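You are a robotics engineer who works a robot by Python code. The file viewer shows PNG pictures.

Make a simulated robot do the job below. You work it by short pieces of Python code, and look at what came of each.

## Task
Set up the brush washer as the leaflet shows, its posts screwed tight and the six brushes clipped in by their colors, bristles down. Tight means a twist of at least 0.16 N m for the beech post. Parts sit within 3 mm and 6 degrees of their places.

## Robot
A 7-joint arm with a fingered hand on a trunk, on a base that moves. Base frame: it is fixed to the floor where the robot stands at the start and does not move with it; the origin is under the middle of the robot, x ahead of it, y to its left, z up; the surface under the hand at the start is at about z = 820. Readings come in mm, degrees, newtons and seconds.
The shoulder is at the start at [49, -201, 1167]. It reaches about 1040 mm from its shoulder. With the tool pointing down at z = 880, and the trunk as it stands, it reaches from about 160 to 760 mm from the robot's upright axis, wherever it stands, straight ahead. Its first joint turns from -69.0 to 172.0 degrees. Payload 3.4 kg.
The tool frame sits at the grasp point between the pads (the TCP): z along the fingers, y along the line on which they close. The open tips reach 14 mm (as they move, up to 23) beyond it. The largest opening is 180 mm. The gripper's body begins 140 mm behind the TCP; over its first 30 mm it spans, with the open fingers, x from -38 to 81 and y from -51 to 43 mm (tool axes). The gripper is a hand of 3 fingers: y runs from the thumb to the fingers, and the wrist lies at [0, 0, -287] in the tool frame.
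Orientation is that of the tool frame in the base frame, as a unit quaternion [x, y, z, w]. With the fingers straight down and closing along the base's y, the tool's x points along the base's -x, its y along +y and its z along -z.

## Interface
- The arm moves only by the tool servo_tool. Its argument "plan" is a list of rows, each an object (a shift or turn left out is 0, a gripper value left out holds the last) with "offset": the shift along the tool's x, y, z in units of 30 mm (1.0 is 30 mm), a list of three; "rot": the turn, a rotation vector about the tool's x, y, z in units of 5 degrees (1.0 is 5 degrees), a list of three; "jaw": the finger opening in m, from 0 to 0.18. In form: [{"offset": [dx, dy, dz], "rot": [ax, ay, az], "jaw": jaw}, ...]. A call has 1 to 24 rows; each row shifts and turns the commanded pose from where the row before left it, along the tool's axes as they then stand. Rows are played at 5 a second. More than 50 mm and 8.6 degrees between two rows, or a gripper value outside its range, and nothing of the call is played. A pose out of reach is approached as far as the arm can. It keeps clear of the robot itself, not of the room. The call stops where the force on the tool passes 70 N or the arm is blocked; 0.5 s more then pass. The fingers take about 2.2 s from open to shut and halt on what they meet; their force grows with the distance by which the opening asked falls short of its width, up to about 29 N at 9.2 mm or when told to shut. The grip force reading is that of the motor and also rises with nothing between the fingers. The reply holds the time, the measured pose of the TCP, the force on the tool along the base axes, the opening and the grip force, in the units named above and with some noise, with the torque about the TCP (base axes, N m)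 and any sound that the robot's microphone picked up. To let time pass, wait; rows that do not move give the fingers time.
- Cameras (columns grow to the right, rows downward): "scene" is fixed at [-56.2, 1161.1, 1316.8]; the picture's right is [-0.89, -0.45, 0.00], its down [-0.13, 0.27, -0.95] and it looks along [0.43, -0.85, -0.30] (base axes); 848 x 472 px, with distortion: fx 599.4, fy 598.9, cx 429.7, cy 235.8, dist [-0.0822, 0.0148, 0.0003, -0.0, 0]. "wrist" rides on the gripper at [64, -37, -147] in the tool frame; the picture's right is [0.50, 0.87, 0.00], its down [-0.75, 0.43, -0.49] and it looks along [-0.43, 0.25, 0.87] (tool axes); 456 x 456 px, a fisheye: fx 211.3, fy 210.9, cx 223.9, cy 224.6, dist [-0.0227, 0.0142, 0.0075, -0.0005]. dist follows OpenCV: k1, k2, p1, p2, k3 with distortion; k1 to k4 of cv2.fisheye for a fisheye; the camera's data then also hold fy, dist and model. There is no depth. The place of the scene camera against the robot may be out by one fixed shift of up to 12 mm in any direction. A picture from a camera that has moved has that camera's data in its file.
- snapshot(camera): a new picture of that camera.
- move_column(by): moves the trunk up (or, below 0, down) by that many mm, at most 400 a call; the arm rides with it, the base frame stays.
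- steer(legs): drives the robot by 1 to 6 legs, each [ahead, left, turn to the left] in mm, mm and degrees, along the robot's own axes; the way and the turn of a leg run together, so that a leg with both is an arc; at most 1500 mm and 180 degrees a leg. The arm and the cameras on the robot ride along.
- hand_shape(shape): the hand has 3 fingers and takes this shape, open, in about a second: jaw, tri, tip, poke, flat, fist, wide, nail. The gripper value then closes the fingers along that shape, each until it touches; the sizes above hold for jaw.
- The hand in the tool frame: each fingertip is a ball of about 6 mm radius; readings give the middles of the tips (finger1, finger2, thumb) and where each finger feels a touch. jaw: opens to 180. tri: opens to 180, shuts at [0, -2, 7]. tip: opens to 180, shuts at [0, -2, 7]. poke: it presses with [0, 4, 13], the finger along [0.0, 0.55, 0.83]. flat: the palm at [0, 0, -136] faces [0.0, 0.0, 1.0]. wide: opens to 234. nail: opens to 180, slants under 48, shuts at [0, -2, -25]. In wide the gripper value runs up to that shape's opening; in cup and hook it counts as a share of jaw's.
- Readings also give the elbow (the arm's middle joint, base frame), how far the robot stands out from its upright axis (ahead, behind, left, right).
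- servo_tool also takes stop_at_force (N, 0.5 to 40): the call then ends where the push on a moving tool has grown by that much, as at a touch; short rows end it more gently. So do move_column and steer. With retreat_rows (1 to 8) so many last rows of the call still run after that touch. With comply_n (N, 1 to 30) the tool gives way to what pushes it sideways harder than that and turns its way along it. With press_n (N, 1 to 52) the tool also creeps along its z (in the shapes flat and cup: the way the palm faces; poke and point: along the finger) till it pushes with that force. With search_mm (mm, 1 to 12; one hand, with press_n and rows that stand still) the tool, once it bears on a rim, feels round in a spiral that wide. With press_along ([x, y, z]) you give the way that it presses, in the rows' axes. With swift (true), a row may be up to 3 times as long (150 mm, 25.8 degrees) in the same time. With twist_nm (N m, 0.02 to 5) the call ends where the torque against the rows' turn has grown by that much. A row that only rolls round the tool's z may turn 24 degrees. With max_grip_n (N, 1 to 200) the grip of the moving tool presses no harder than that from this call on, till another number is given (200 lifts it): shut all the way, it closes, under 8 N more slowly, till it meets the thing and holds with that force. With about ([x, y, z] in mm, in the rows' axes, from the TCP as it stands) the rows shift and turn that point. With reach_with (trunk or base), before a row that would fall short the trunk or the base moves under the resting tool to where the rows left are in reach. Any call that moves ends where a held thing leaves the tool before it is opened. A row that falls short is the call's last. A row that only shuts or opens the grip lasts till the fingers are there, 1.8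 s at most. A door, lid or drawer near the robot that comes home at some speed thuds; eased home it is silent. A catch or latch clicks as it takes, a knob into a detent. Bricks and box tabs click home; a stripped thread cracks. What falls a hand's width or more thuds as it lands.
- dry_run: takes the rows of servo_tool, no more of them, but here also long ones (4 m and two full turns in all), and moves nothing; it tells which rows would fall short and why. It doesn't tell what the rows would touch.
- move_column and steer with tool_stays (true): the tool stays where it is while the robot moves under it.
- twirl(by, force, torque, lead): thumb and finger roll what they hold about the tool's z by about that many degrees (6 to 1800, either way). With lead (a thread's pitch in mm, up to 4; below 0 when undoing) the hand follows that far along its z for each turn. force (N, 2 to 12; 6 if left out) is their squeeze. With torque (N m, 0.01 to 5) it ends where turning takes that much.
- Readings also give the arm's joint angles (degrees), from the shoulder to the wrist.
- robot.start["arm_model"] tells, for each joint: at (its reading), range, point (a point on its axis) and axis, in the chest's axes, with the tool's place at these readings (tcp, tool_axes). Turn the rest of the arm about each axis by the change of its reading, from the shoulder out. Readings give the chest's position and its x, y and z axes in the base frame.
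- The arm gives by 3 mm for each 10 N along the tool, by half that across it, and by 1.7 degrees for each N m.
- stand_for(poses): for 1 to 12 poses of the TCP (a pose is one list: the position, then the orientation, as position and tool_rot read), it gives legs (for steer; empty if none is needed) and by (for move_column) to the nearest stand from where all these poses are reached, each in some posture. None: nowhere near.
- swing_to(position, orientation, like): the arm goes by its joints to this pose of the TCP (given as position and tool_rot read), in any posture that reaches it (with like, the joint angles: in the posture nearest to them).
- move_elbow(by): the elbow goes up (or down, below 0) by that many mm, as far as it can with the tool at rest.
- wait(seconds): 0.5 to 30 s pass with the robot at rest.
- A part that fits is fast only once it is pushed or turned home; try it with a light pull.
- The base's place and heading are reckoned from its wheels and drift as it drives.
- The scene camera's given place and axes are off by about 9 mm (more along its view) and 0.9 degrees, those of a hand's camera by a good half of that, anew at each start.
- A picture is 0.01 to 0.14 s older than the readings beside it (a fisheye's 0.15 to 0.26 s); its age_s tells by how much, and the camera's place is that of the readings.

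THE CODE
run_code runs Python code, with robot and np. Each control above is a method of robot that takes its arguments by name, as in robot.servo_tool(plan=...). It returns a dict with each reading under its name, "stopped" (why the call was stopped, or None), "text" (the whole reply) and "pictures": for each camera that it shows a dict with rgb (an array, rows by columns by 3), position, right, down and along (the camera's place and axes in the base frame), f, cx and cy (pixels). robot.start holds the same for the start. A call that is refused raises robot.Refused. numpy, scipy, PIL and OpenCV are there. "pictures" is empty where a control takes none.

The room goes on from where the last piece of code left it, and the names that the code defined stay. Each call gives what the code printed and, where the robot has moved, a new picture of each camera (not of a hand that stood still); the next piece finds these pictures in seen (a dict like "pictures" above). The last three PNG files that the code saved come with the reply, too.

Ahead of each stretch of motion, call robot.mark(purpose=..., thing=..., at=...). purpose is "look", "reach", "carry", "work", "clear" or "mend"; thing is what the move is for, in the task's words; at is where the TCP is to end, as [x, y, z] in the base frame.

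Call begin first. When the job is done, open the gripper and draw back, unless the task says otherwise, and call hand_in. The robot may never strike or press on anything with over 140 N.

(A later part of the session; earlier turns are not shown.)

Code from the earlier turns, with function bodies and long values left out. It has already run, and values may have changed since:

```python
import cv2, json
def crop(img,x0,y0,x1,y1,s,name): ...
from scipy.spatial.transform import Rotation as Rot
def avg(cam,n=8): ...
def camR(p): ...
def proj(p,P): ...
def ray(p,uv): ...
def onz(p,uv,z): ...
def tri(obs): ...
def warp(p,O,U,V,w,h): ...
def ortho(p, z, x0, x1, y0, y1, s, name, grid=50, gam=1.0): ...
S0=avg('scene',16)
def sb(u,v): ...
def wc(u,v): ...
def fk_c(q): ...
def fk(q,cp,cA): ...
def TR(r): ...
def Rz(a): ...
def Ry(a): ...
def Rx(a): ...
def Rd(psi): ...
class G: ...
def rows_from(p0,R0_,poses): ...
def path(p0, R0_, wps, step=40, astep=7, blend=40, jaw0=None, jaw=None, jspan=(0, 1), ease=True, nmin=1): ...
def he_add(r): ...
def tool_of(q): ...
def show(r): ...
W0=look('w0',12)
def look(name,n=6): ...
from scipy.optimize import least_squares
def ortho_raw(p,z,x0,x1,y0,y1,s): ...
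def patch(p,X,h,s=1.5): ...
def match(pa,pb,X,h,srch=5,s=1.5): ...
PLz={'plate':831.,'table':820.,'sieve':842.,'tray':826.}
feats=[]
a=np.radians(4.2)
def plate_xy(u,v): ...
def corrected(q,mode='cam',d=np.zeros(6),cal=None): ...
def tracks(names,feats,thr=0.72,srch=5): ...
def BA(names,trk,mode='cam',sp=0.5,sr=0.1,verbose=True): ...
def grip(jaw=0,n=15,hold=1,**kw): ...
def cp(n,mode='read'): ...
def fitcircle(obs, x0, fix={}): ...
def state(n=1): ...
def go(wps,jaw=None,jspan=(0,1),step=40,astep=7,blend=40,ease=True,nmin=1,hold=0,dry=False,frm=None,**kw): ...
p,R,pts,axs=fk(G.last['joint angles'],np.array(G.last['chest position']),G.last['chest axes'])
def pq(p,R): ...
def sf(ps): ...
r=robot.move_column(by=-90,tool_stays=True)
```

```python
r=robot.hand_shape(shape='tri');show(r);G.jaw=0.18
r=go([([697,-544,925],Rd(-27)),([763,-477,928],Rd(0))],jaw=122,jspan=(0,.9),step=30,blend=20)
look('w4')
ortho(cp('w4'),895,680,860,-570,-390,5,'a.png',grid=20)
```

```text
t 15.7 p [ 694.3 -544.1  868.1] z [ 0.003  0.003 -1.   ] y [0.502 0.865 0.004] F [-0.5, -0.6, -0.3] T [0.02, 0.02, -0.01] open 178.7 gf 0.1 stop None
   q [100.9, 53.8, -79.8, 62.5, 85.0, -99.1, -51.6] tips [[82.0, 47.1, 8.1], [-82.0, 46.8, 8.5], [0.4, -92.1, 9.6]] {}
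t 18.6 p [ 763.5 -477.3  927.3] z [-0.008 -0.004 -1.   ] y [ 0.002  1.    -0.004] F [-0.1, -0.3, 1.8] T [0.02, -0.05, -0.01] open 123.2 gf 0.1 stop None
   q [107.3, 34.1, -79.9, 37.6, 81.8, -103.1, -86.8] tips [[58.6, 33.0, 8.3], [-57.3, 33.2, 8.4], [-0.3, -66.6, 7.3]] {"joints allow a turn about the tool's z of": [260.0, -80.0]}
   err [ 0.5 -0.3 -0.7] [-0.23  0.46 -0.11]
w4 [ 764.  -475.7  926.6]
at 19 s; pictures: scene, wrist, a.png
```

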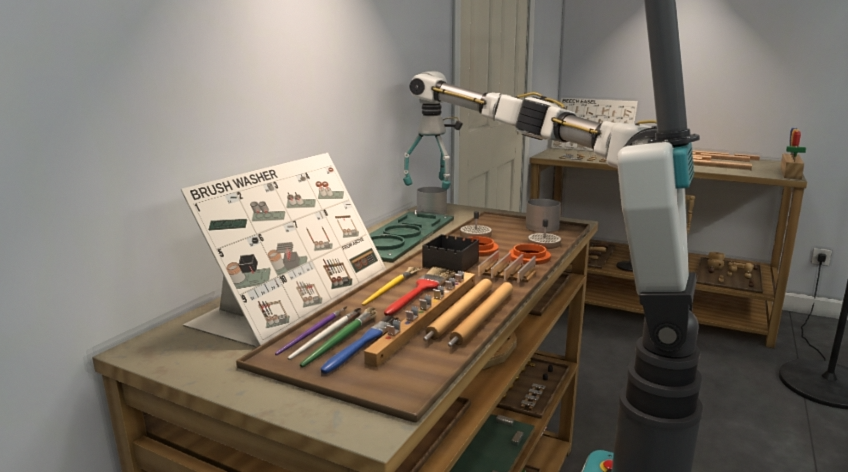

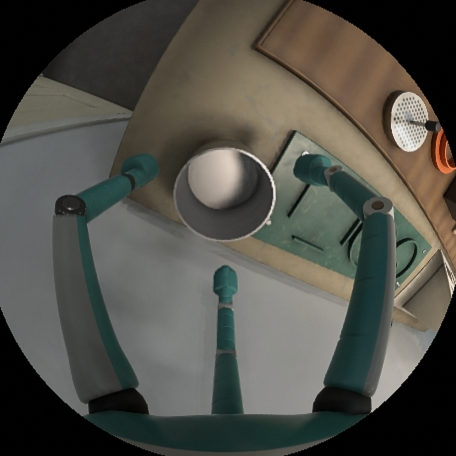

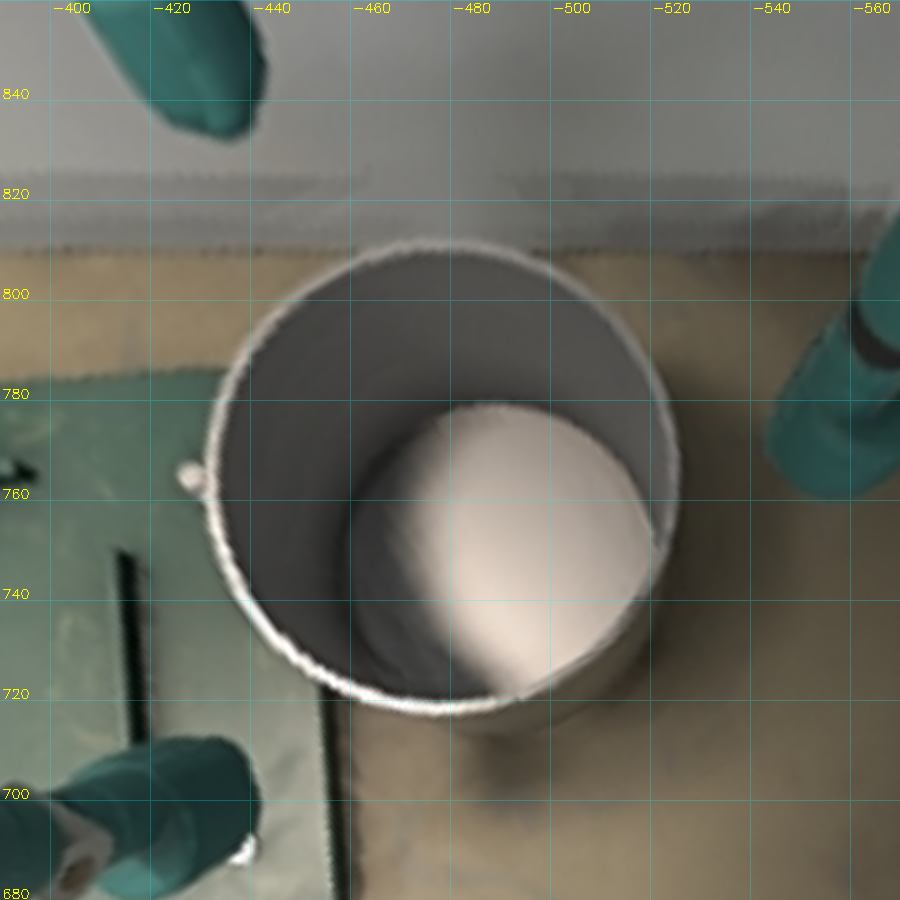

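```python
r=go([([764.5,-478.3,872],Rd(0))],jaw=110,step=25)
r=grip(89,14)
print(r['text'])
look('w5');crop(G.pics['w5']['rgb'],0,0,456,456,3,'a.png')
```

```text
t 20.0 p [ 763.8 -477.9  868.8] z [-0.008 -0.004 -1.   ] y [ 0.002  1.    -0.004] F [-0.1, -0.3, 0.2] T [0.01, -0.01, -0.05] open 110.5 gf 0.1 stop None
   q [103.3, 37.1, -82.2, 43.0, 84.1, -98.2, -84.2] tips [[52.9, 30.9, 8.1], [-52.7, 29.8, 8.1], [0.9, -60.7, 7.0]] {"joints allow a turn about the tool's z of": [260.0, -80.0]}
   err [-0.7  0.4 -3.2] [-0.23  0.46 -0.11]
t 21.7 p [ 763.4 -477.3  870. ] z [-0.008 -0.004 -1.   ] y [ 0.002  1.    -0.004] F [-0.2, -0.4, 0.4] T [0.0, -0.03, 0.0] open 90.2 gf 3.6 stop None
   q [103.3, 37.2, -82.2, 43.2, 84.1, -98.2, -84.2] tips [[43.5, 25.6, 7.1], [-46.0, 25.6, 7.3], [-0.2, -50.1, 6.6]] {'mean force': [0.22, -0.08, -0.24], 'touch': [[39.4, 23.7, 7.5], [-41.0, 24.2, 7.0], [0.0, -45.9, 7.5]], "joints allow a turn about the tool's z of": [260.0, -80.0]}
time_s: 21.7
position: [763.4, -477.3, 870.0]
tool_rot: [0.001, 1.0, -0.002, -0.004]
force: [-0.2, -0.4, 0.4]
mean force: [0.22, -0.08, -0.24]
wrist_torque: [0.0, -0.03, 0.0]
opening: 90.2
gripper_force: 3.6
shape: tri
fingertips: [[43.5, 25.6, 7.1], [-46.0, 25.6, 7.3], [-0.2, -50.1, 6.6]]
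touch: [[39.4, 23.7, 7.5], [-41.0, 24.2, 7.0], [0.0, -45.9, 7.5]]
joint angles: [103.3, 37.2, -82.2, 43.2, 84.1, -98.2, -84.2]
elbow: [402.7, -406.5, 1117.0]
joints allow a turn about the tool's z of: [260.0, -80.0]
trunk travel left (down, up): [-206.0, 337.0]
robot x, y, heading: [-2.4, 0.3, -0.2]
stands out: [841.0, 256.0, 238.0, 564.0]
chest position: [61.4, -5.6, 1099.1]
chest axes: [[0.9822, 0.001, -0.1879], [0.0, 1.0, 0.0051], [0.1879, -0.005, 0.9822]]
w5 [ 762.9 -476.8  869.9]
at 22 s; pictures: scene, wrist, a.png
```

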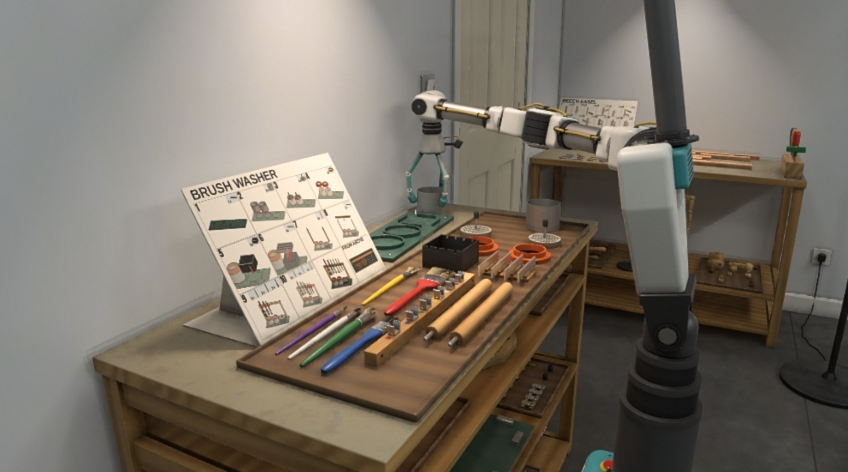

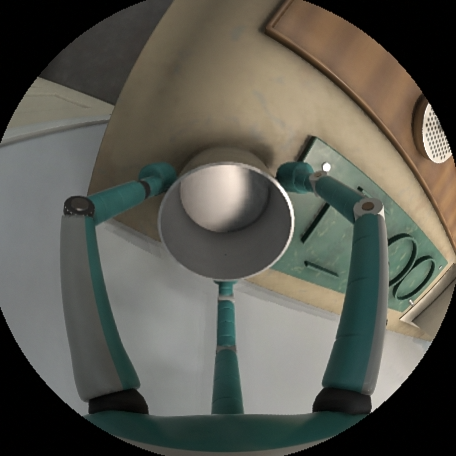

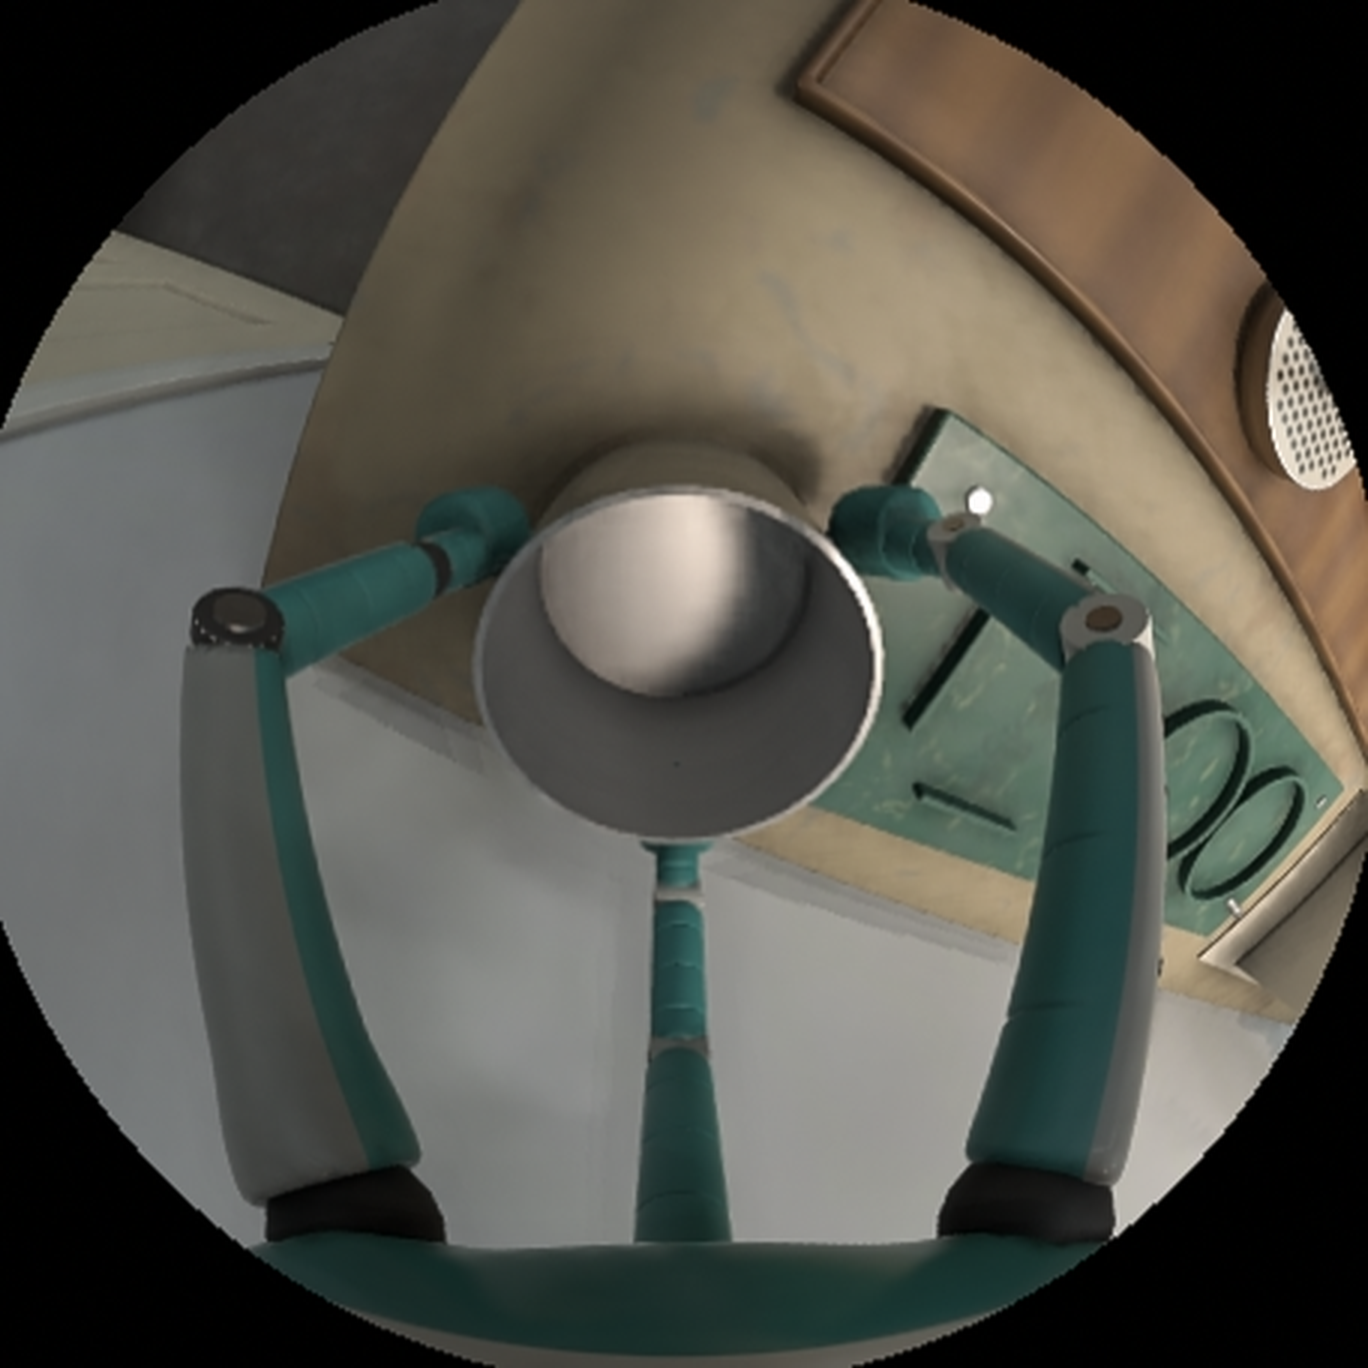

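```python
r=grip(85.7,10)
look('w6')
def edge_pts(p,c,z,r,w=3,pol=0,angs=None,ridge=False,ch=None,minmag=2,Rm=np.eye(3)):
    # radial edge search in the plane (normal Rm[:,2]) ; returns pixel positions
    img=p['rgb'].astype(np.float32);img=img.mean(2) if ch is None else img@np.array(ch,np.float32)
    rs=np.arange(-w-2,w+2.01,.1);out=[]
    for a in (np.arange(0,360,5) if angs is None else angs):
        prof=0
        for da in(-1.5,0,1.5):
            d=Rm@np.array([np.cos(np.radians(a+da)),np.sin(np.radians(a+da)),0])
            m=proj(p,np.r_[c,z]+(r+rs)[:,None]*d).astype(np.float32)
            prof=prof+cv2.remap(img,m[None,:,0],m[None,:,1],cv2.INTER_CUBIC)[0]/3
        prof=cv2.GaussianBlur(prof[None],(0,0),3)[0]
        g=np.gradient(prof)*10
        if ridge: g=-np.gradient(g)*10*ridge
        elif pol: g=g*pol
        else: g=abs(g)
        i=20+np.argmax(g[20:-20])
        if g[i]<minmag or i in(20,len(g)-21): continue
        d=Rm@np.array([np.cos(np.radians(a)),np.sin(np.radians(a)),0])
        out.append(proj(p,np.r_[c,z]+(r+rs[i])*d))
    return out
obs=[]
for n in('w4','w5','w6'):
    e=edge_pts(cp(n),[764.6,-478.3],896,46.3,3,ridge=1);obs.append((cp(n),e,0,0));print(n,len(e),fitcircle([obs[-1]],[764,-478,896,46],{2:896}),G.pics[n]['tp'])
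print(fitcircle(obs[:2],[764,-478,896,46]))
```

```text
t 22.7 p [ 763.4 -477.3  869.9] z [-0.008 -0.004 -1.   ] y [ 0.002  1.    -0.004] F [0.7, -0.3, 0.6] T [0.0, 0.02, 0.0] open 87.6 gf 6.8 stop None
   q [103.3, 37.2, -82.2, 43.2, 84.1, -98.2, -84.2] tips [[43.7, 25.7, 8.0], [-45.0, 25.6, 7.1], [-0.3, -50.2, 7.1]] {'mean force': [0.09, -0.2, -0.07], 'touch': [[39.0, 22.8, 7.0], [-41.2, 24.2, 7.3], [0.8, -45.5, 7.0]], "joints allow a turn about the tool's z of": [260.0, -80.0]}
w6 [ 762.9 -476.7  869.8]
w4 72 (array([ 764.61, -478.62,  896.  ,   45.94]), np.float64(0.22)) [ 763.5 -477.3  927.3]
w5 72 (array([ 764.05, -477.53,  896.  ,   45.71]), np.float64(0.28)) [ 763.4 -477.3  870. ]
w6 72 (array([ 763.92, -477.27,  896.  ,   45.67]), np.float64(0.3)) [ 763.4 -477.3  869.9]
(array([ 764.55, -477.9 ,  895.6 ,   45.9 ]), np.float64(0.48))
at 23 s; pictures: scene, wrist
```

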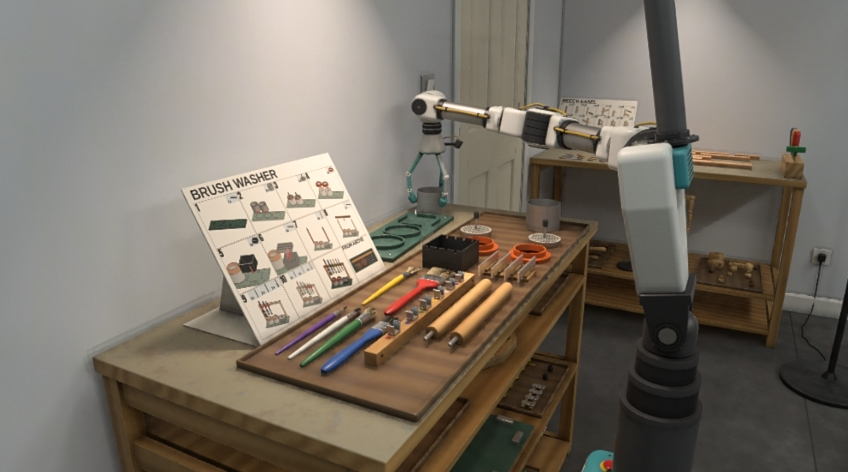

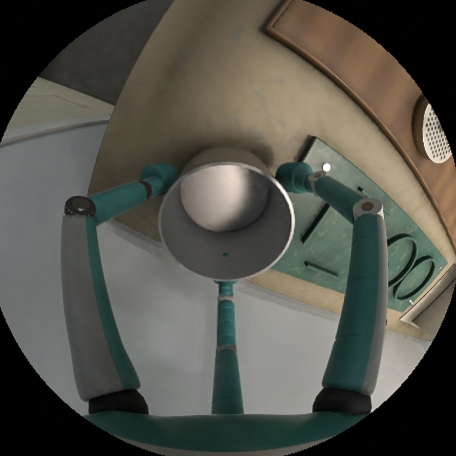

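```python
names=['w0','w1','w2','w3','w4','w5'];trk=tracks(names,feats)
for m in('cam','read'): cal,D,z=BA(names,trk,m)
G.cal=cal;G.D=D;ZP=z['plate']
def fit_ring(ns,c0,z0,h=9,ri=48.5,ro=52):
    v=np.array([c0[0],c0[1],ri,ro,h])
    for it in range(3):
        obs=[]
        for n in ns:
            p=cp(n);d=v[:2]-p['position'][:2];a0=np.degrees(np.arctan2(d[1],d[0]))
            far=a0+np.arange(-50,51,5);near=far+180
            for angs,rk,top,pol in((far,2,0,-1),(far,2,1,1),(near,3,0,1),(near,3,1,-1)):
                e=edge_pts(p,v[:2],z0+top*v[4],v[rk],2.5,pol,angs,minmag=4);obs.append((p,e,rk,top))
        def res(x):
            return np.array([np.hypot(*(onz(p,uv,z0+top*x[4])[:2]-x[:2]))-x[rk] for p,e,rk,top in obs for uv in e])
        s=least_squares(res,v,loss='soft_l1',f_scale=.4);v=s.x
    return v.round(2),len(s.fun),np.median(abs(s.fun)).round(2)
for c0 in([716,-106],[724,-214]):
    for ns in(['w0'],['w1'],['w0','w1'],['w1','w2','w4']):
        try: print(ns,fit_ring(ns,c0,ZP))
        except Exception as e: print(ns,e)
```

```text
cam cost 80.1 med px 0.06 cal [-0.27 -0.65  0.22  0.03 -0.1  -0.  ] sd [1.13 1.03 3.   0.07 0.12 0.11] {'plate': np.float64(833.4), 'sieve': np.float64(842.5), 'table': np.float64(822.0), 'tray': np.float64(823.4)}
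   w0 35 [ 0.26  0.36  0.15 -0.01 -0.09  0.1 ]
   w1 39 [-0.53 -0.56 -0.33 -0.07  0.09  0.  ]
   w2 23 [0.12 1.07 0.03 0.11 0.   0.02]
   w3 16 [ 0.08 -0.89 -0.34 -0.08 -0.03 -0.03]
   w4 19 [-0.22  0.37  0.12 -0.    0.01 -0.05]
   w5 14 [ 0.29 -0.35  0.37  0.06  0.01 -0.05]
read cost 83.7 med px 0.06 cal [-0.38 -1.34  0.03  0.03 -0.25 -0.11] sd [1.14 1.03 3.   0.07 0.12 0.11] {'plate': np.float64(832.8), 'sieve': np.float64(841.8), 'table': np.float64(821.4), 'tray': np.float64(822.2)}
   w0 35 [ 0.06  0.03 -0.14  0.01 -0.04 -0.03]
   w1 39 [-0.16  0.05  0.5  -0.04  0.03  0.12]
   w2 23 [ 0.09  0.85 -0.4   0.1   0.07 -0.01]
   w3 16 [-0.1  -0.87  0.52 -0.03 -0.03  0.04]
   w4 19 [ 0.23  0.79 -0.67 -0.05 -0.07 -0.05]
   w5 14 [-0.12 -0.85  0.19  0.04  0.02 -0.06]
['w0'] (array([ 715.08, -110.37,   48.45,   50.87,    9.24]), 84, np.float64(0.32))
['w1'] (array([ 716.19, -110.06,   47.77,   51.8 ,    8.28]), 83, np.float64(0.29))
['w0', 'w1'] (array([ 715.79, -110.39,   48.06,   51.46,    8.73]), 168, np.float64(0.33))
['w1', 'w2', 'w4'] (array([ 716.02, -109.73,   47.58,   51.58,    8.84]), 206, np.float64(0.47))
['w0'] (array([ 722.78, -216.6 ,   48.64,   50.46,    8.62]), 84, np.float64(0.27))
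['w1'] (array([ 723.82, -216.8 ,   47.58,   51.89,    9.09]), 84, np.float64(0.28))
['w0', 'w1'] (array([ 723.13, -216.97,   48.18,   51.09,    8.78]), 168, np.float64(0.32))
['w1', 'w2', 'w4'] (array([ 723.66, -216.44,   47.72,   51.66,    9.23]), 178, np.float64(0.31))
at 23 s; pictures: none, as the robot has not moved
```

```python
robot.mark(purpose='carry',thing='first cup',at=[716,-110,882])
r=go([([757,-476,920],Rd(0)),([720,-160,925],Rd(0)),([716,-110.5,912],Rd(0)),([716,-110.3,899],Rd(0))],step=35,blend=25,hold=2)
look('w7')
def cup_in(n,ztop_off=26):
    q=G.pics[n];p=cp(n);c=q['tp']-ztop_off*q['tR'][:,2]
    e=edge_pts(p,c[:2],c[2],45.8,3,ridge=1)
    return fitcircle([(p,e,0,0)],[c[0],c[1],c[2],45.8],{3:45.7})
print(cup_in('w7'))
ortho(cp('w7'),841,640,800,-200,-20,5,'a.png',grid=20)
```

```text
t 27.2 p [ 713.8 -110.5  897.8] z [-0.002  0.    -1.   ] y [0. 1. 0.] F [0.9, -0.1, -0.6] T [-0.01, 0.02, -0.01] open 87.9 gf 6.3 stop None
   q [102.7, 25.9, -79.2, 82.0, 90.0, -101.9, -33.7] tips [[43.7, 25.7, 8.0], [-45.0, 25.6, 7.1], [-0.3, -50.2, 7.1]] {'mean force': [-0.02, 0.21, -1.5], 'touch': [[39.1, 22.7, 7.1], [-41.2, 23.6, 7.1], [0.1, -46.1, 7.3]], "joints allow a turn about the tool's z of": [200.0, -130.0]}
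   err [-2.2 -0.2 -1.2] [0.   0.11 0.  ]
w7 [ 714.2 -110.8  898.5]
(array([ 713.65, -112.1 ,  924.32,   45.7 ]), np.float64(0.25))
at 27 s; pictures: scene, wrist, a.png
```

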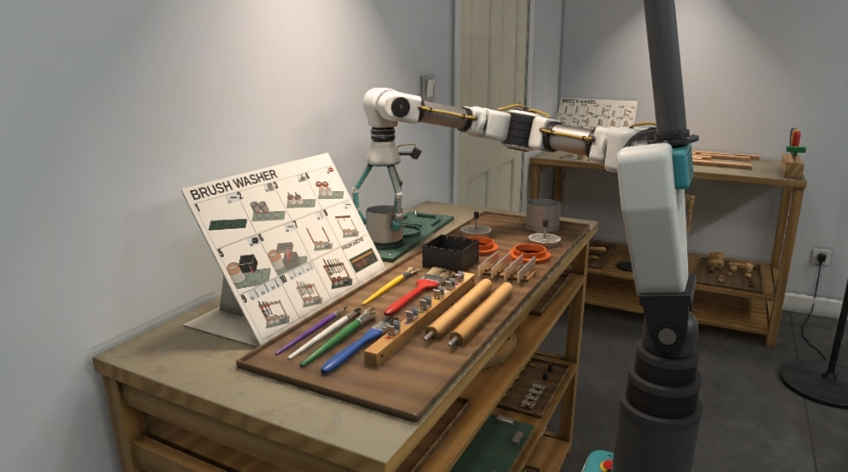

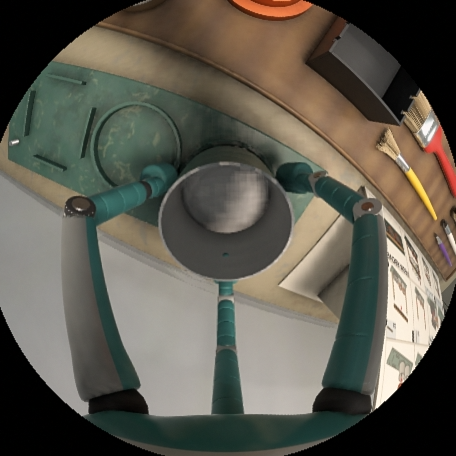

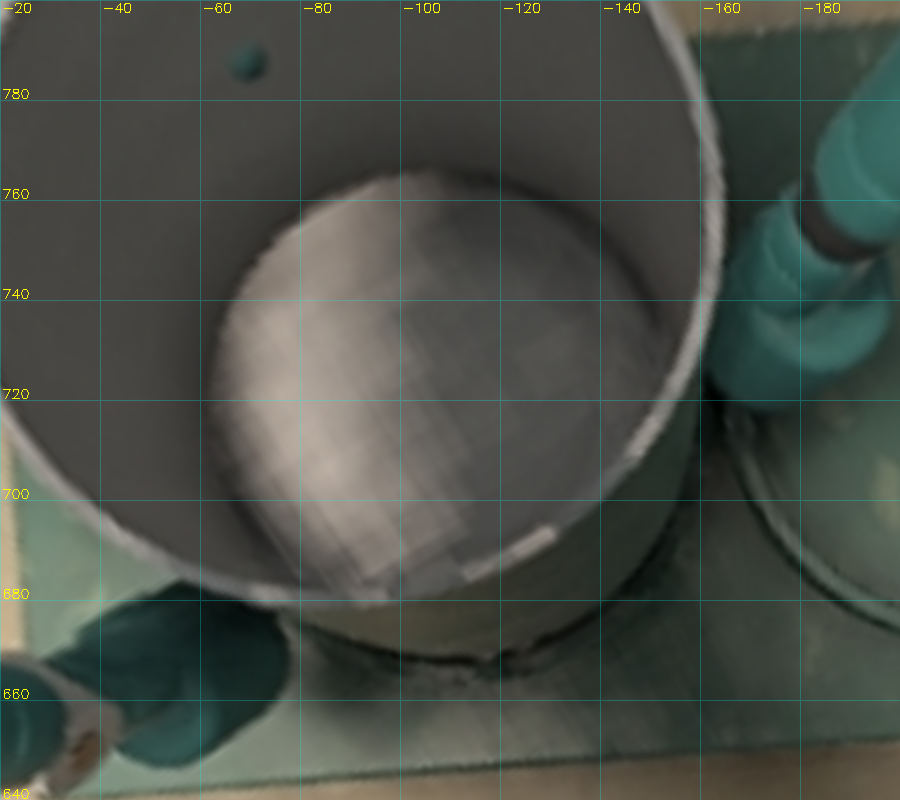

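```python
PLz.update({k:float(v) for k,v in z.items()})
pfe=[('plate',plate_xy(u,v),11) for u in range(-60,61,20) for v in range(-200,201,20)]
def plate_uv(P): 
    d=np.array(P[:2])-[727,-219];return np.array([d@[np.cos(a),np.sin(a)],d@[-np.sin(a),np.cos(a)]])
def flat(xy,h=13):
    u,v=plate_uv(xy)
    for c in([716,-110],[723.5,-216.7]):
        if abs(np.hypot(*(xy-np.array(c)))-50)<h+5: return False
    du,dv=abs(u-4),abs(v+109)
    if (abs(du-52)<h+3 and dv<32+h) or (abs(dv-52)<h+3 and du<32+h): return False
    if abs(u-46)<h+8 and abs(abs(v)-185)<h+8: return False
    return True
pfe=[f for f in pfe if flat(f[1],9)]+[f for f in feats if f[0]=='table']+[('plate',plate_xy(u,v),11) for u,v in[(-52,185),(-52,-185),(75,210),(75,-210),(-75,210),(-75,-210)]]
def localize(n,refs=('w1','w2','w4','w0'),fe=None,thr=.75,sp=1.2,sr=.15,srch=5,verbose=True):
    fe=pfe if fe is None else fe
    c=cp(n);cr=[cp(k) for k in refs if k!=n];X=[];U=[]
    for pl,xy,h in fe:
        P=np.r_[xy,PLz[pl]];best=None
        for q in cr:
            m=match(q,c,P,h,srch)
            if m is not None and m[1]>thr and(best is None or m[1]>best[1]): best=m
        if best is not None: X.append(P);U.append(proj(c,best[0]))
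    if len(X)<3: print('too few',len(X));return
    X=np.array(X);U=np.array(U);d0=G.D0 if hasattr(G,'D0') else np.zeros(6)
    def res(d,raw=False):
        r=(proj(corrected(G.pics[n],'read',d),X)-U).ravel()
        if raw: return r
        r=r/.3;return np.r_[np.sign(r)*np.sqrt(np.log1p(r*r)),(d[:3]-d0[:3])/sp,(d[3:]-d0[3:])/sr]
    s=least_squares(res,G.D.get(n,d0));G.D[n]=s.x
    if verbose: print('loc',n,len(X),'D',s.x.round(2),'med',np.median(abs(res(s.x,True))).round(2))
    return s.x
localize('w7');print(cup_in('w7'))
```

```text
loc w7 20 D [ 0.33  0.02 -0.7   0.2   0.03 -0.05] med 0.14
(array([ 714.01, -112.11,  923.63,   45.7 ]), np.float64(0.31))
at 27 s; pictures: none, as the robot has not moved
```

```python
r=go([([717.2,-109,894],Rd(0)),([717.2,-109,878],Rd(0))],step=5,blend=0,ease=False,stop_at_force=4)
look('w8');localize('w8');print(cup_in('w8'))
```

```text
t 29.0 p [ 715.6 -109.1  881.6] z [-0.002  0.    -1.   ] y [0. 1. 0.] F [-1.2, -0.3, -0.7] T [0.02, 0.0, 0.02] open 87.4 gf 5.6 stop stopped in row 5: the force on the tool changed by as much as was asked; the commanded pose now lies on the row's line, as far along as the tool got
   q [101.3, 25.8, -79.5, 82.0, 88.9, -100.9, -33.8] tips [[44.1, 24.9, 7.6], [-45.0, 25.6, 7.1], [-1.4, -49.2, 6.8]] {'touch': [[40.0, 24.4, 7.6], [-40.8, 25.0, 7.3], [-0.5, -45.0, 6.5]], "joints allow a turn about the tool's z of": [210.0, -130.0], 'stopped in row 5': "the force on the tool changed by as much as was asked; the commanded pose now lies on the row's line, as far along as the tool got"}
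   err [-1.6 -0.1  3.6] [0.   0.11 0.  ]
w8 [ 716.4 -108.1  883. ]
loc w8 18 D [ 0.34 -0.58 -0.11 -0.06  0.    0.03] med 0.13
(array([ 715.57, -110.61,  908.48,   45.7 ]), np.float64(0.19))
at 29 s; pictures: scene, wrist
```

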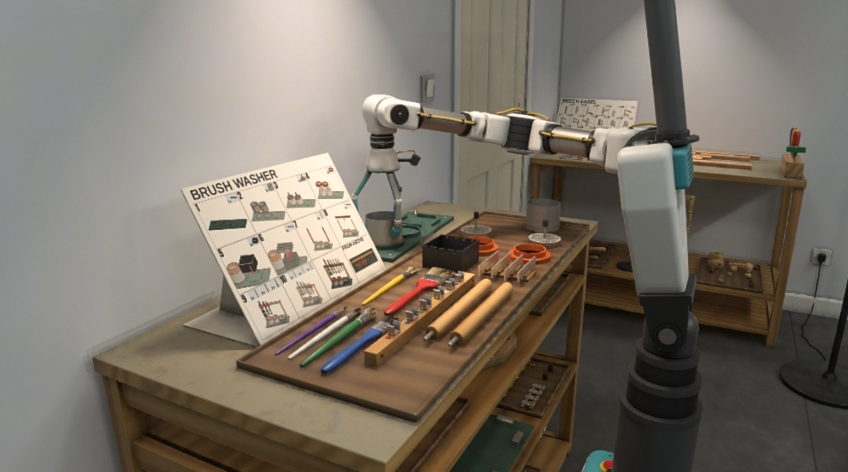

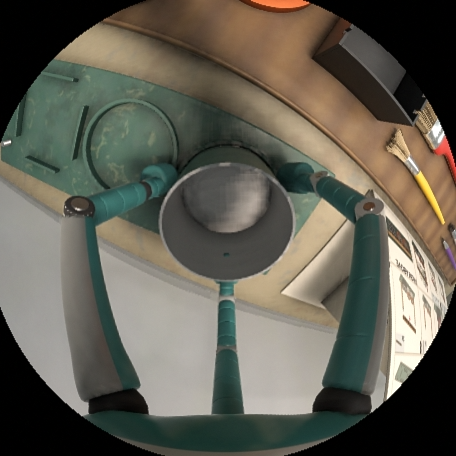

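```python
import re
def go(wps,jaw=None,jspan=(0,1),step=40,astep=7,blend=40,ease=True,nmin=1,hold=0,dry=False,frm=None,pre=(),**kw):
    p,R=frm if frm is not None else G.cmd
    j0=G.jaw
    poses=[(np.array(p,float),R,j/1000) for j in pre]
    if pre: j0=pre[-1]/1000
    poses+=path(p,R,wps,step,astep,blend,j0,None if jaw is None else jaw/1000,jspan,ease,nmin)
    if dry:
        p,R=G.cmd
        k=max(1,int(np.ceil(len(poses)/23)));sub=poses[k-1::k]
        if sub[-1] is not poses[-1]: sub=sub+[poses[-1]]
        print(len(poses),robot.dry_run(plan=rows_from(p,R,sub))['text'].split('\nfingertips')[0]);return
    return play(poses,hold,**kw)
def play(poses,hold=0,**kw):
    p,R=G.cmd
    poses=list(poses)+[(poses[-1][0],poses[-1][1],None)]*hold
    rows=rows_from(p,R,poses)
    for i in range(len(rows)):
        if np.abs(rows[i]['offset']).max()<1e-7: del rows[i]['offset']
        if np.abs(rows[i]['rot']).max()<1e-7: del rows[i]['rot']
    for i in range(0,len(rows),24):
        r=robot.servo_tool(plan=rows[i:i+24],**kw)
        if r['stopped']: break
    k=len(poses)-1;G.cmd=poses[-1][:2];pm,Rm=TR(r)
    if r['stopped']:
        m=re.search(r'row (\d+)',r['stopped'])
        if m: k=i+int(m.group(1))-1
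        if m and "on the row's line" in r['stopped']:
            A,RA=(p,R) if k==0 else poses[k-1][:2];B,RB=poses[k][:2];d=B-A;w=Rot.from_matrix(RA.T@RB).as_rotvec()
            if np.linalg.norm(d)>.3: f=(pm-A)@d/(d@d);fr=np.clip(f,0,1)
            else: f=fr=Rot.from_matrix(RA.T@Rm).as_rotvec()@w/max(w@w,1e-12)
            G.cmd=(A+f*d,RA@Rot.from_rotvec(w*fr).as_matrix())
        else: G.cmd=(pm,Rm)
    elif any(x in kw for x in('press_n','comply_n','search_mm')): G.cmd=(pm,Rm)
    for q in poses[:k+1]:
        if q[2] is not None: G.jaw=q[2]
    show(r);print('   err',(pm-G.cmd[0]).round(1),Rot.from_matrix(Rm@G.cmd[1].T).as_rotvec(degrees=True).round(2))
    return r
def _show(r):
    p,R=TR(r);G.last=r
    ks=[k for k in r if k not in('text','pictures','position','tool_rot','stopped','time_s','force','wrist_torque','opening','gripper_force','shape','fingertips','joint angles','elbow','trunk travel left (down, up)','robot x, y, heading','stands out','chest position','chest axes') and not k.startswith('stopped in') and not k.startswith('joints allow')]
    print('t',r['time_s'],'p',p,'z',R[:,2].round(3),'y',R[:,1].round(3),'F',r['force'],'T',r['wrist_torque'],'open',r['opening'],'gf',r['gripper_force'],'stop',r['stopped'])
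    print('   q',r['joint angles'],'tips',r['fingertips'],{k:r[k] for k in ks})
G.cmd=(np.array([717.2,-109,881.6]),Rd(0))
W=[([716,-110,945],Rd(0)),([470,-385,965],Rd(-25)),([400,-453,945],Rd(-30))]
go(W,dry=True)
robot.mark(purpose='clear',thing='first cup',at=[716,-110,945])
r=grip(112,10,hold=0)
robot.mark(purpose='reach',thing='second cup',at=[398,-455,873])
r=go(W,jaw=120,jspan=(.3,.8),blend=25)
look('w9');ortho(cp('w9'),900,310,490,-550,-370,5,'a.png',grid=20)
```

```text
15 every row is in reach
t 30.3 p [ 715.6 -109.6  881.2] z [-0.002  0.    -1.   ] y [0. 1. 0.] F [-0.2, 0.4, -0.5] T [-0.01, -0.04, 0.02] open 109.8 gf 0.1 stop None
   q [101.2, 25.9, -79.5, 82.2, 88.8, -100.8, -33.7] tips [[53.6, 31.1, 7.2], [-53.7, 30.9, 6.2], [-0.2, -62.0, 7.8]] {'mean force': [-0.21, 0.28, 0.13]}
t 33.8 p [ 399.1 -453.3  945.8] z [-0.003  0.005 -1.   ] y [0.493 0.87  0.003] F [0.5, 0.8, -1.2] T [0.0, 0.05, 0.02] open 117.1 gf 0.1 stop None
   q [111.6, 93.3, -75.2, 130.6, 107.0, -109.9, -20.1] tips [[57.3, 32.8, 7.4], [-56.0, 32.8, 7.2], [-0.3, -65.8, 6.9]] {}
   err [-0.9 -0.3  0.8] [0.28 0.16 0.45]
w9 [ 399.3 -451.4  945.9]
at 34 s; pictures: scene, wrist, a.png
```

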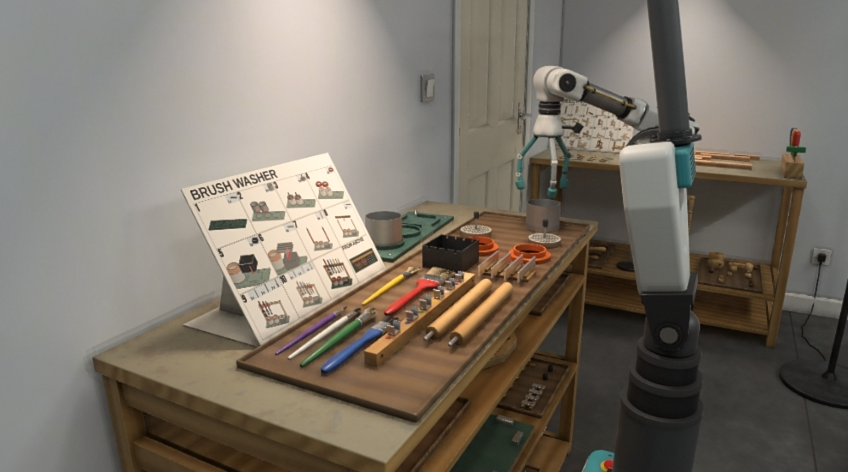

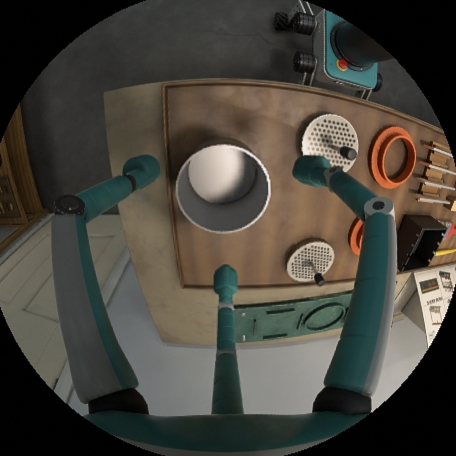

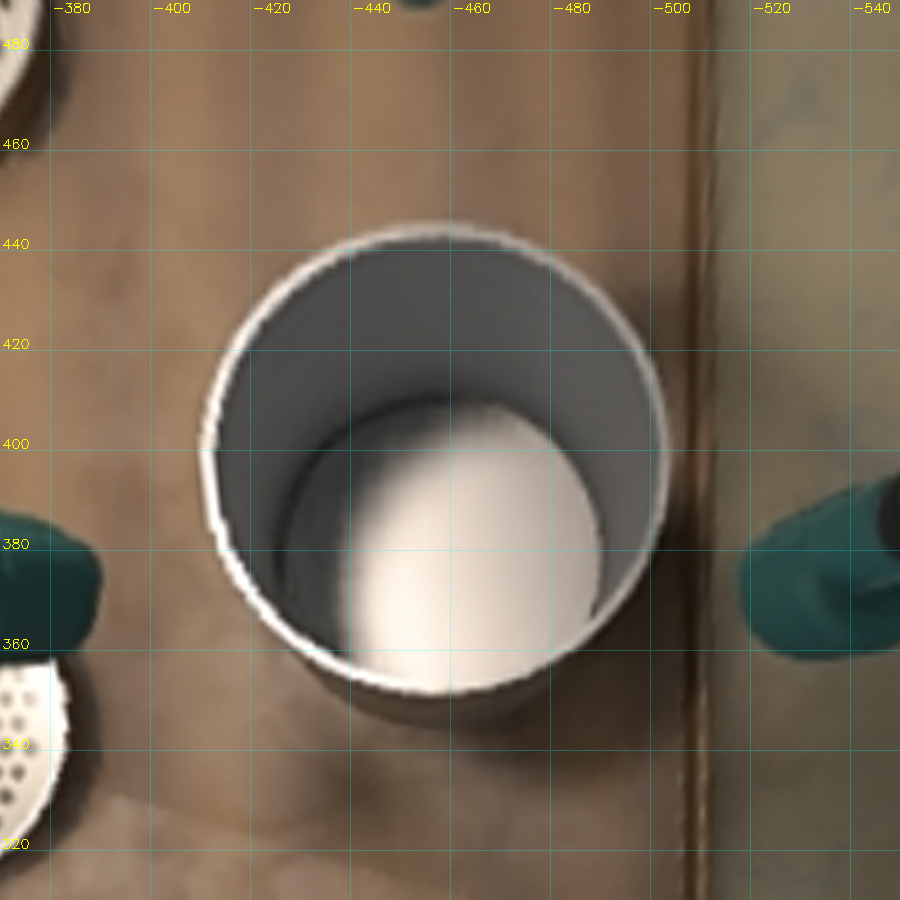

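```python
p=cp('w9');e=edge_pts(p,[398,-457],900,45.7,3,ridge=1);print(fitcircle([(p,e,0,0)],[398,-457,900,45.7],{3:45.7}))
r=go([([398.5,-456.3,875],Rd(-30))],jaw=108,step=25)
r=grip(85.5,10)
look('w10');print(cup_in('w10'))
if 'touch' in r and r['gripper_force']>4:
    robot.mark(purpose='carry',thing='second cup',at=[723.5,-216.7,882])
    r=go([([402,-455,955],Rd(-30)),([700,-235,960],Rd(2)),([724.5,-215.7,935],Rd(4)),([724.5,-215.7,899],Rd(4))],step=35,blend=30,hold=2)
    look('w11');localize('w11');print(cup_in('w11'))
```

```text
(array([ 398.15, -457.43,  900.07,   45.7 ]), np.float64(0.22))
t 35.3 p [ 397.4 -455.6  874.4] z [-0.003  0.003 -1.   ] y [0.495 0.869 0.001] F [0.0, 0.3, 0.2] T [0.0, -0.01, 0.0] open 108.9 gf 0.1 stop None
   q [105.0, 96.9, -80.6, 134.0, 99.1, -100.3, -22.5] tips [[51.9, 29.5, 6.3], [-52.2, 31.3, 7.2], [0.3, -59.5, 8.3]] {}
   err [-1.1  0.7 -0.6] [0.17 0.19 0.34]
t 36.5 p [ 397.4 -455.5  874.3] z [-0.003  0.003 -1.   ] y [0.495 0.869 0.001] F [0.3, 0.3, -0.2] T [0.01, 0.0, 0.01] open 87.7 gf 7.1 stop None
   q [105.0, 96.9, -80.6, 134.0, 99.1, -100.3, -22.5] tips [[44.3, 23.7, 6.4], [-45.6, 25.9, 6.9], [0.3, -50.3, 7.0]] {'mean force': [0.06, -0.27, -0.15], 'touch': [[40.3, 21.2, 7.0], [-40.8, 23.7, 7.1], [-0.1, -45.9, 6.7]]}
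w10 [ 398.6 -455.3  874.7]
(array([ 396.67, -456.53,  900.79,   45.7 ]), np.float64(0.25))
t 40.5 p [ 722.  -213.8  899.7] z [-0.002 -0.    -1.   ] y [-0.068  0.998  0.   ] F [0.2, -0.1, -1.1] T [-0.01, -0.02, -0.02] open 88.1 gf 7.8 stop None
   q [107.0, 35.3, -86.0, 81.5, 93.8, -98.6, -47.2] tips [[44.4, 24.2, 6.4], [-45.1, 26.3, 7.4], [0.3, -50.3, 7.0]] {'mean force': [0.12, 0.37, -1.27], 'touch': [[39.2, 23.0, 7.1], [-40.4, 24.2, 7.6], [0.1, -44.8, 7.1]]}
   err [-2.5  1.9  0.7] [-0.    0.11 -0.1 ]
w11 [ 722.3 -213.9  898.8]
loc w11 19 D [ 0.53 -1.6   0.94 -0.11 -0.01 -0.02] med 0.13
(array([ 721.82, -216.36,  927.03,   45.7 ]), np.float64(0.35))
at 41 s; pictures: scene, wrist
```

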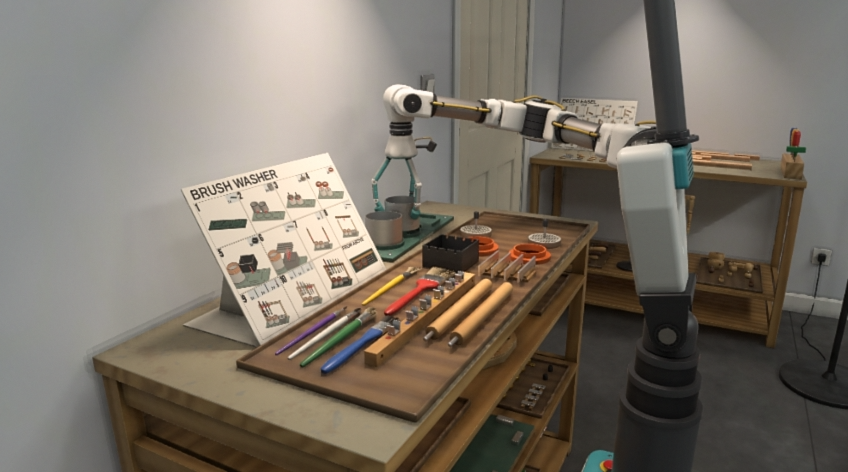

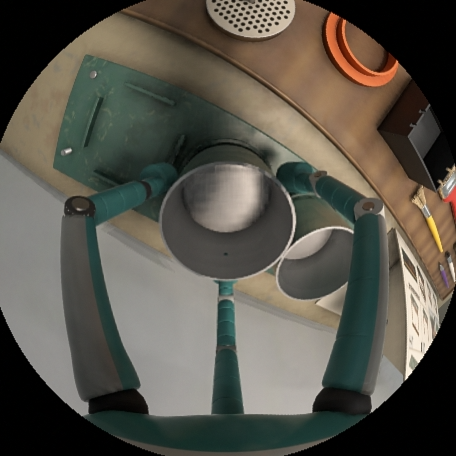

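```python
r=go([([726,-216,894],Rd(4)),([726,-216,878],Rd(4))],step=5,blend=0,ease=False,stop_at_force=4)
look('w12');localize('w12');print(cup_in('w12'))
# sieves from the earlier pictures
for c,ns in(([541,-305],['w0','w1','w2','w9']),([350,-315],['w0','w9','w10'])):
    obs=[]
    for n in ns:
        e=edge_pts(cp(n),c,842,42.5,3,-1,minmag=10);obs.append((cp(n),e,0,0));print(n,len(e),fitcircle([obs[-1]],c+[842,42.5],{2:842}))
    print(fitcircle(obs,c+[842,42.5]))
crop(G.pics['w9']['rgb'],270,100,430,300,7,'a.png')
```

```text
t 42.4 p [ 725.3 -216.   881.5] z [-0.004  0.002 -1.   ] y [-0.068  0.998  0.002] F [-2.1, -0.4, 0.8] T [0.04, 0.04, -0.01] open 88.1 gf 7.3 stop stopped in row 5: the force on the tool changed by as much as was asked; the commanded pose now lies on the row's line, as far along as the tool got
   q [105.3, 35.3, -86.1, 81.2, 92.7, -97.3, -47.6] tips [[44.4, 24.2, 6.4], [-45.1, 26.3, 7.4], [0.3, -50.3, 7.0]] {'touch': [[39.5, 22.0, 7.2], [-41.2, 23.7, 6.9], [0.2, -45.1, 7.3]]}
   err [-0.7  0.   0. ] [ 0.11  0.23 -0.1 ]
w12 [ 724.2 -214.4  881.7]
loc w12 21 D [-0.5  -0.29  0.15 -0.12  0.01  0.  ] med 0.22
(array([ 723.57, -217.23,  908.64,   45.7 ]), np.float64(0.21))
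w0 39 (array([ 544.39, -306.8 ,  842.  ,   42.33]), np.float64(0.1))
w1 34 (array([ 544.95, -306.95,  842.  ,   42.52]), np.float64(0.11))
w2 31 (array([ 544.8 , -307.97,  842.  ,   42.86]), np.float64(0.1))
w9 25 (array([ 540.08, -310.11,  842.  ,   42.65]), np.float64(0.35))
(array([ 543.92, -306.83,  840.45,   42.69]), np.float64(0.56))
w0 26 (array([ 355.19, -314.08,  842.  ,   42.21]), np.float64(0.08))
w9 33 (array([ 351.55, -318.24,  842.  ,   42.75]), np.float64(0.19))
w10 42 (array([ 353.16, -315.25,  842.  ,   42.58]), np.float64(0.19))
(array([ 352.  , -315.13,  840.98,   42.46]), np.float64(0.99))
at 42 s; pictures: scene, wrist, a.png
```

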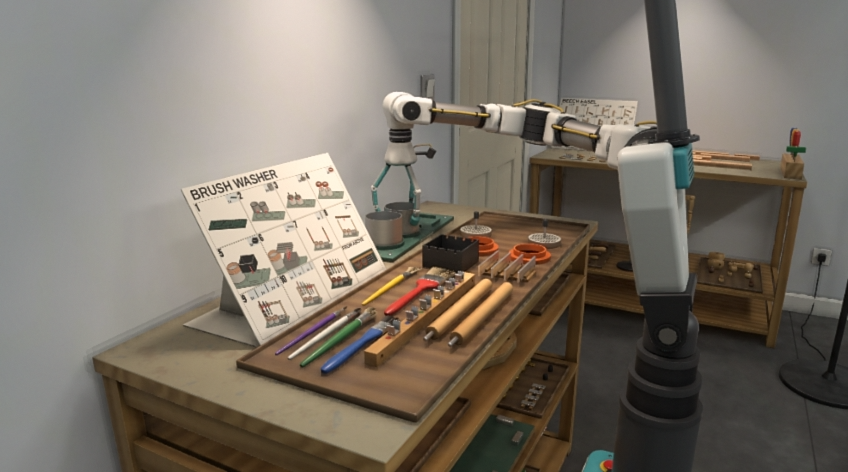

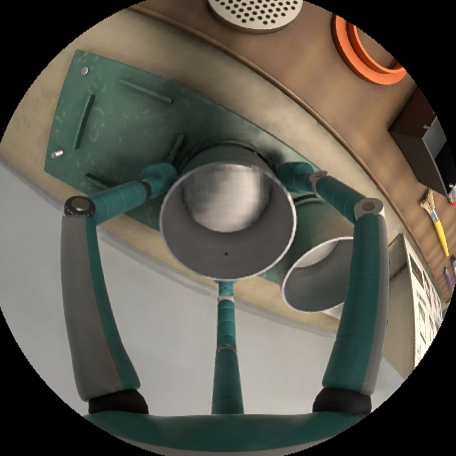

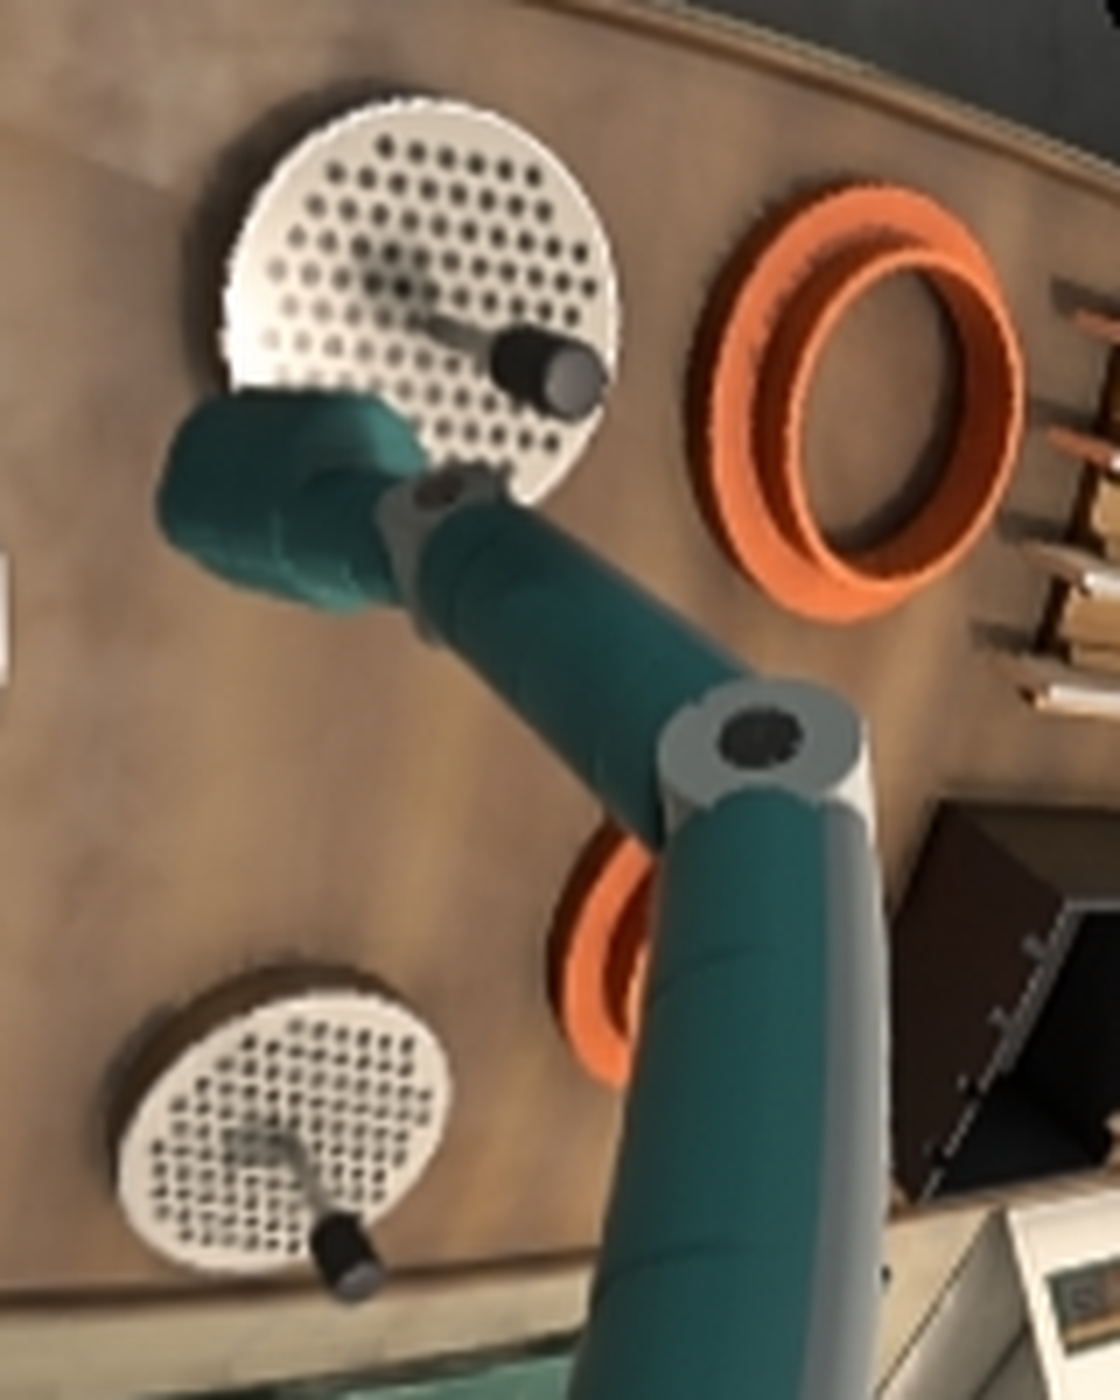

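```python
def cu(x0,y0,s,u,v): return (x0+(u+.5)/s-.5,y0+(v+.5)/s-.5)
print(tri([(cp('w9'),cu(270,100,7,358,1277)),(cp('w2'),wc(1233,286)),(cp('w1'),wc(573,293))]))
print('knob dia',np.linalg.norm(onz(cp('w9'),cu(270,100,7,572,345),890)-onz(cp('w9'),cu(270,100,7,572,418),890)))
robot.mark(purpose='clear',thing='second cup',at=[724,-216,940])
r=grip(110,10,hold=0)
robot.mark(purpose='reach',thing='first sieve',at=[544.5,-307,889])
r=go([([724,-216,945],Rd(4)),([560,-298,945],Rd(-8)),([545,-306,922],Rd(-10))],jaw=45,jspan=(.3,1),blend=25,step=35,hold=1)
look('w13')
p=cp('w13');e=edge_pts(p,[544.5,-307],842,42.5,3,-1,minmag=10);print(len(e),fitcircle([(p,e,0,0)],[544,-307,842,42.5],{3:42.5}))
crop(p['rgb'],130,110,320,300,6,'a.png')
```

```text
(array([ 543.87032637, -306.78827513,  886.21869094]), [array([0.6, 0.7]), array([-1.1, -0.4]), array([ 0.3, -0.1])])
knob dia 11.850857619125772
t 43.6 p [ 724.5 -215.3  881.1] z [-0.004 -0.002 -1.   ] y [-0.074  0.997 -0.002] F [-0.7, -0.2, -0.6] T [0.02, 0.0, -0.01] open 109.6 gf 0.1 stop None
   q [105.2, 35.3, -86.1, 81.2, 92.7, -97.3, -48.1] tips [[53.5, 31.6, 6.7], [-53.0, 31.1, 7.3], [0.2, -61.9, 6.9]] {'mean force': [-0.72, -0.04, 0.03]}
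t 46.3 p [ 545.  -307.1  920.2] z [-0.    -0.002 -1.   ] y [ 0.175  0.985 -0.002] F [0.0, -0.3, 0.6] T [0.04, 0.02, -0.02] open 42.3 gf 0.0 stop None
   q [108.3, 64.2, -81.4, 119.2, 100.6, -102.2, -23.6] tips [[22.7, 13.0, 7.8], [-22.4, 12.1, 7.1], [0.0, -27.0, 6.9]] {}
   err [ 0.  -1.1 -1.8] [-0.11  0.01 -0.1 ]
w13 [ 543.5 -304.9  919.2]
50 (array([ 544.16, -309.15,  844.45,   42.5 ]), np.float64(0.22))
at 46 s; pictures: scene, wrist, a.png
```

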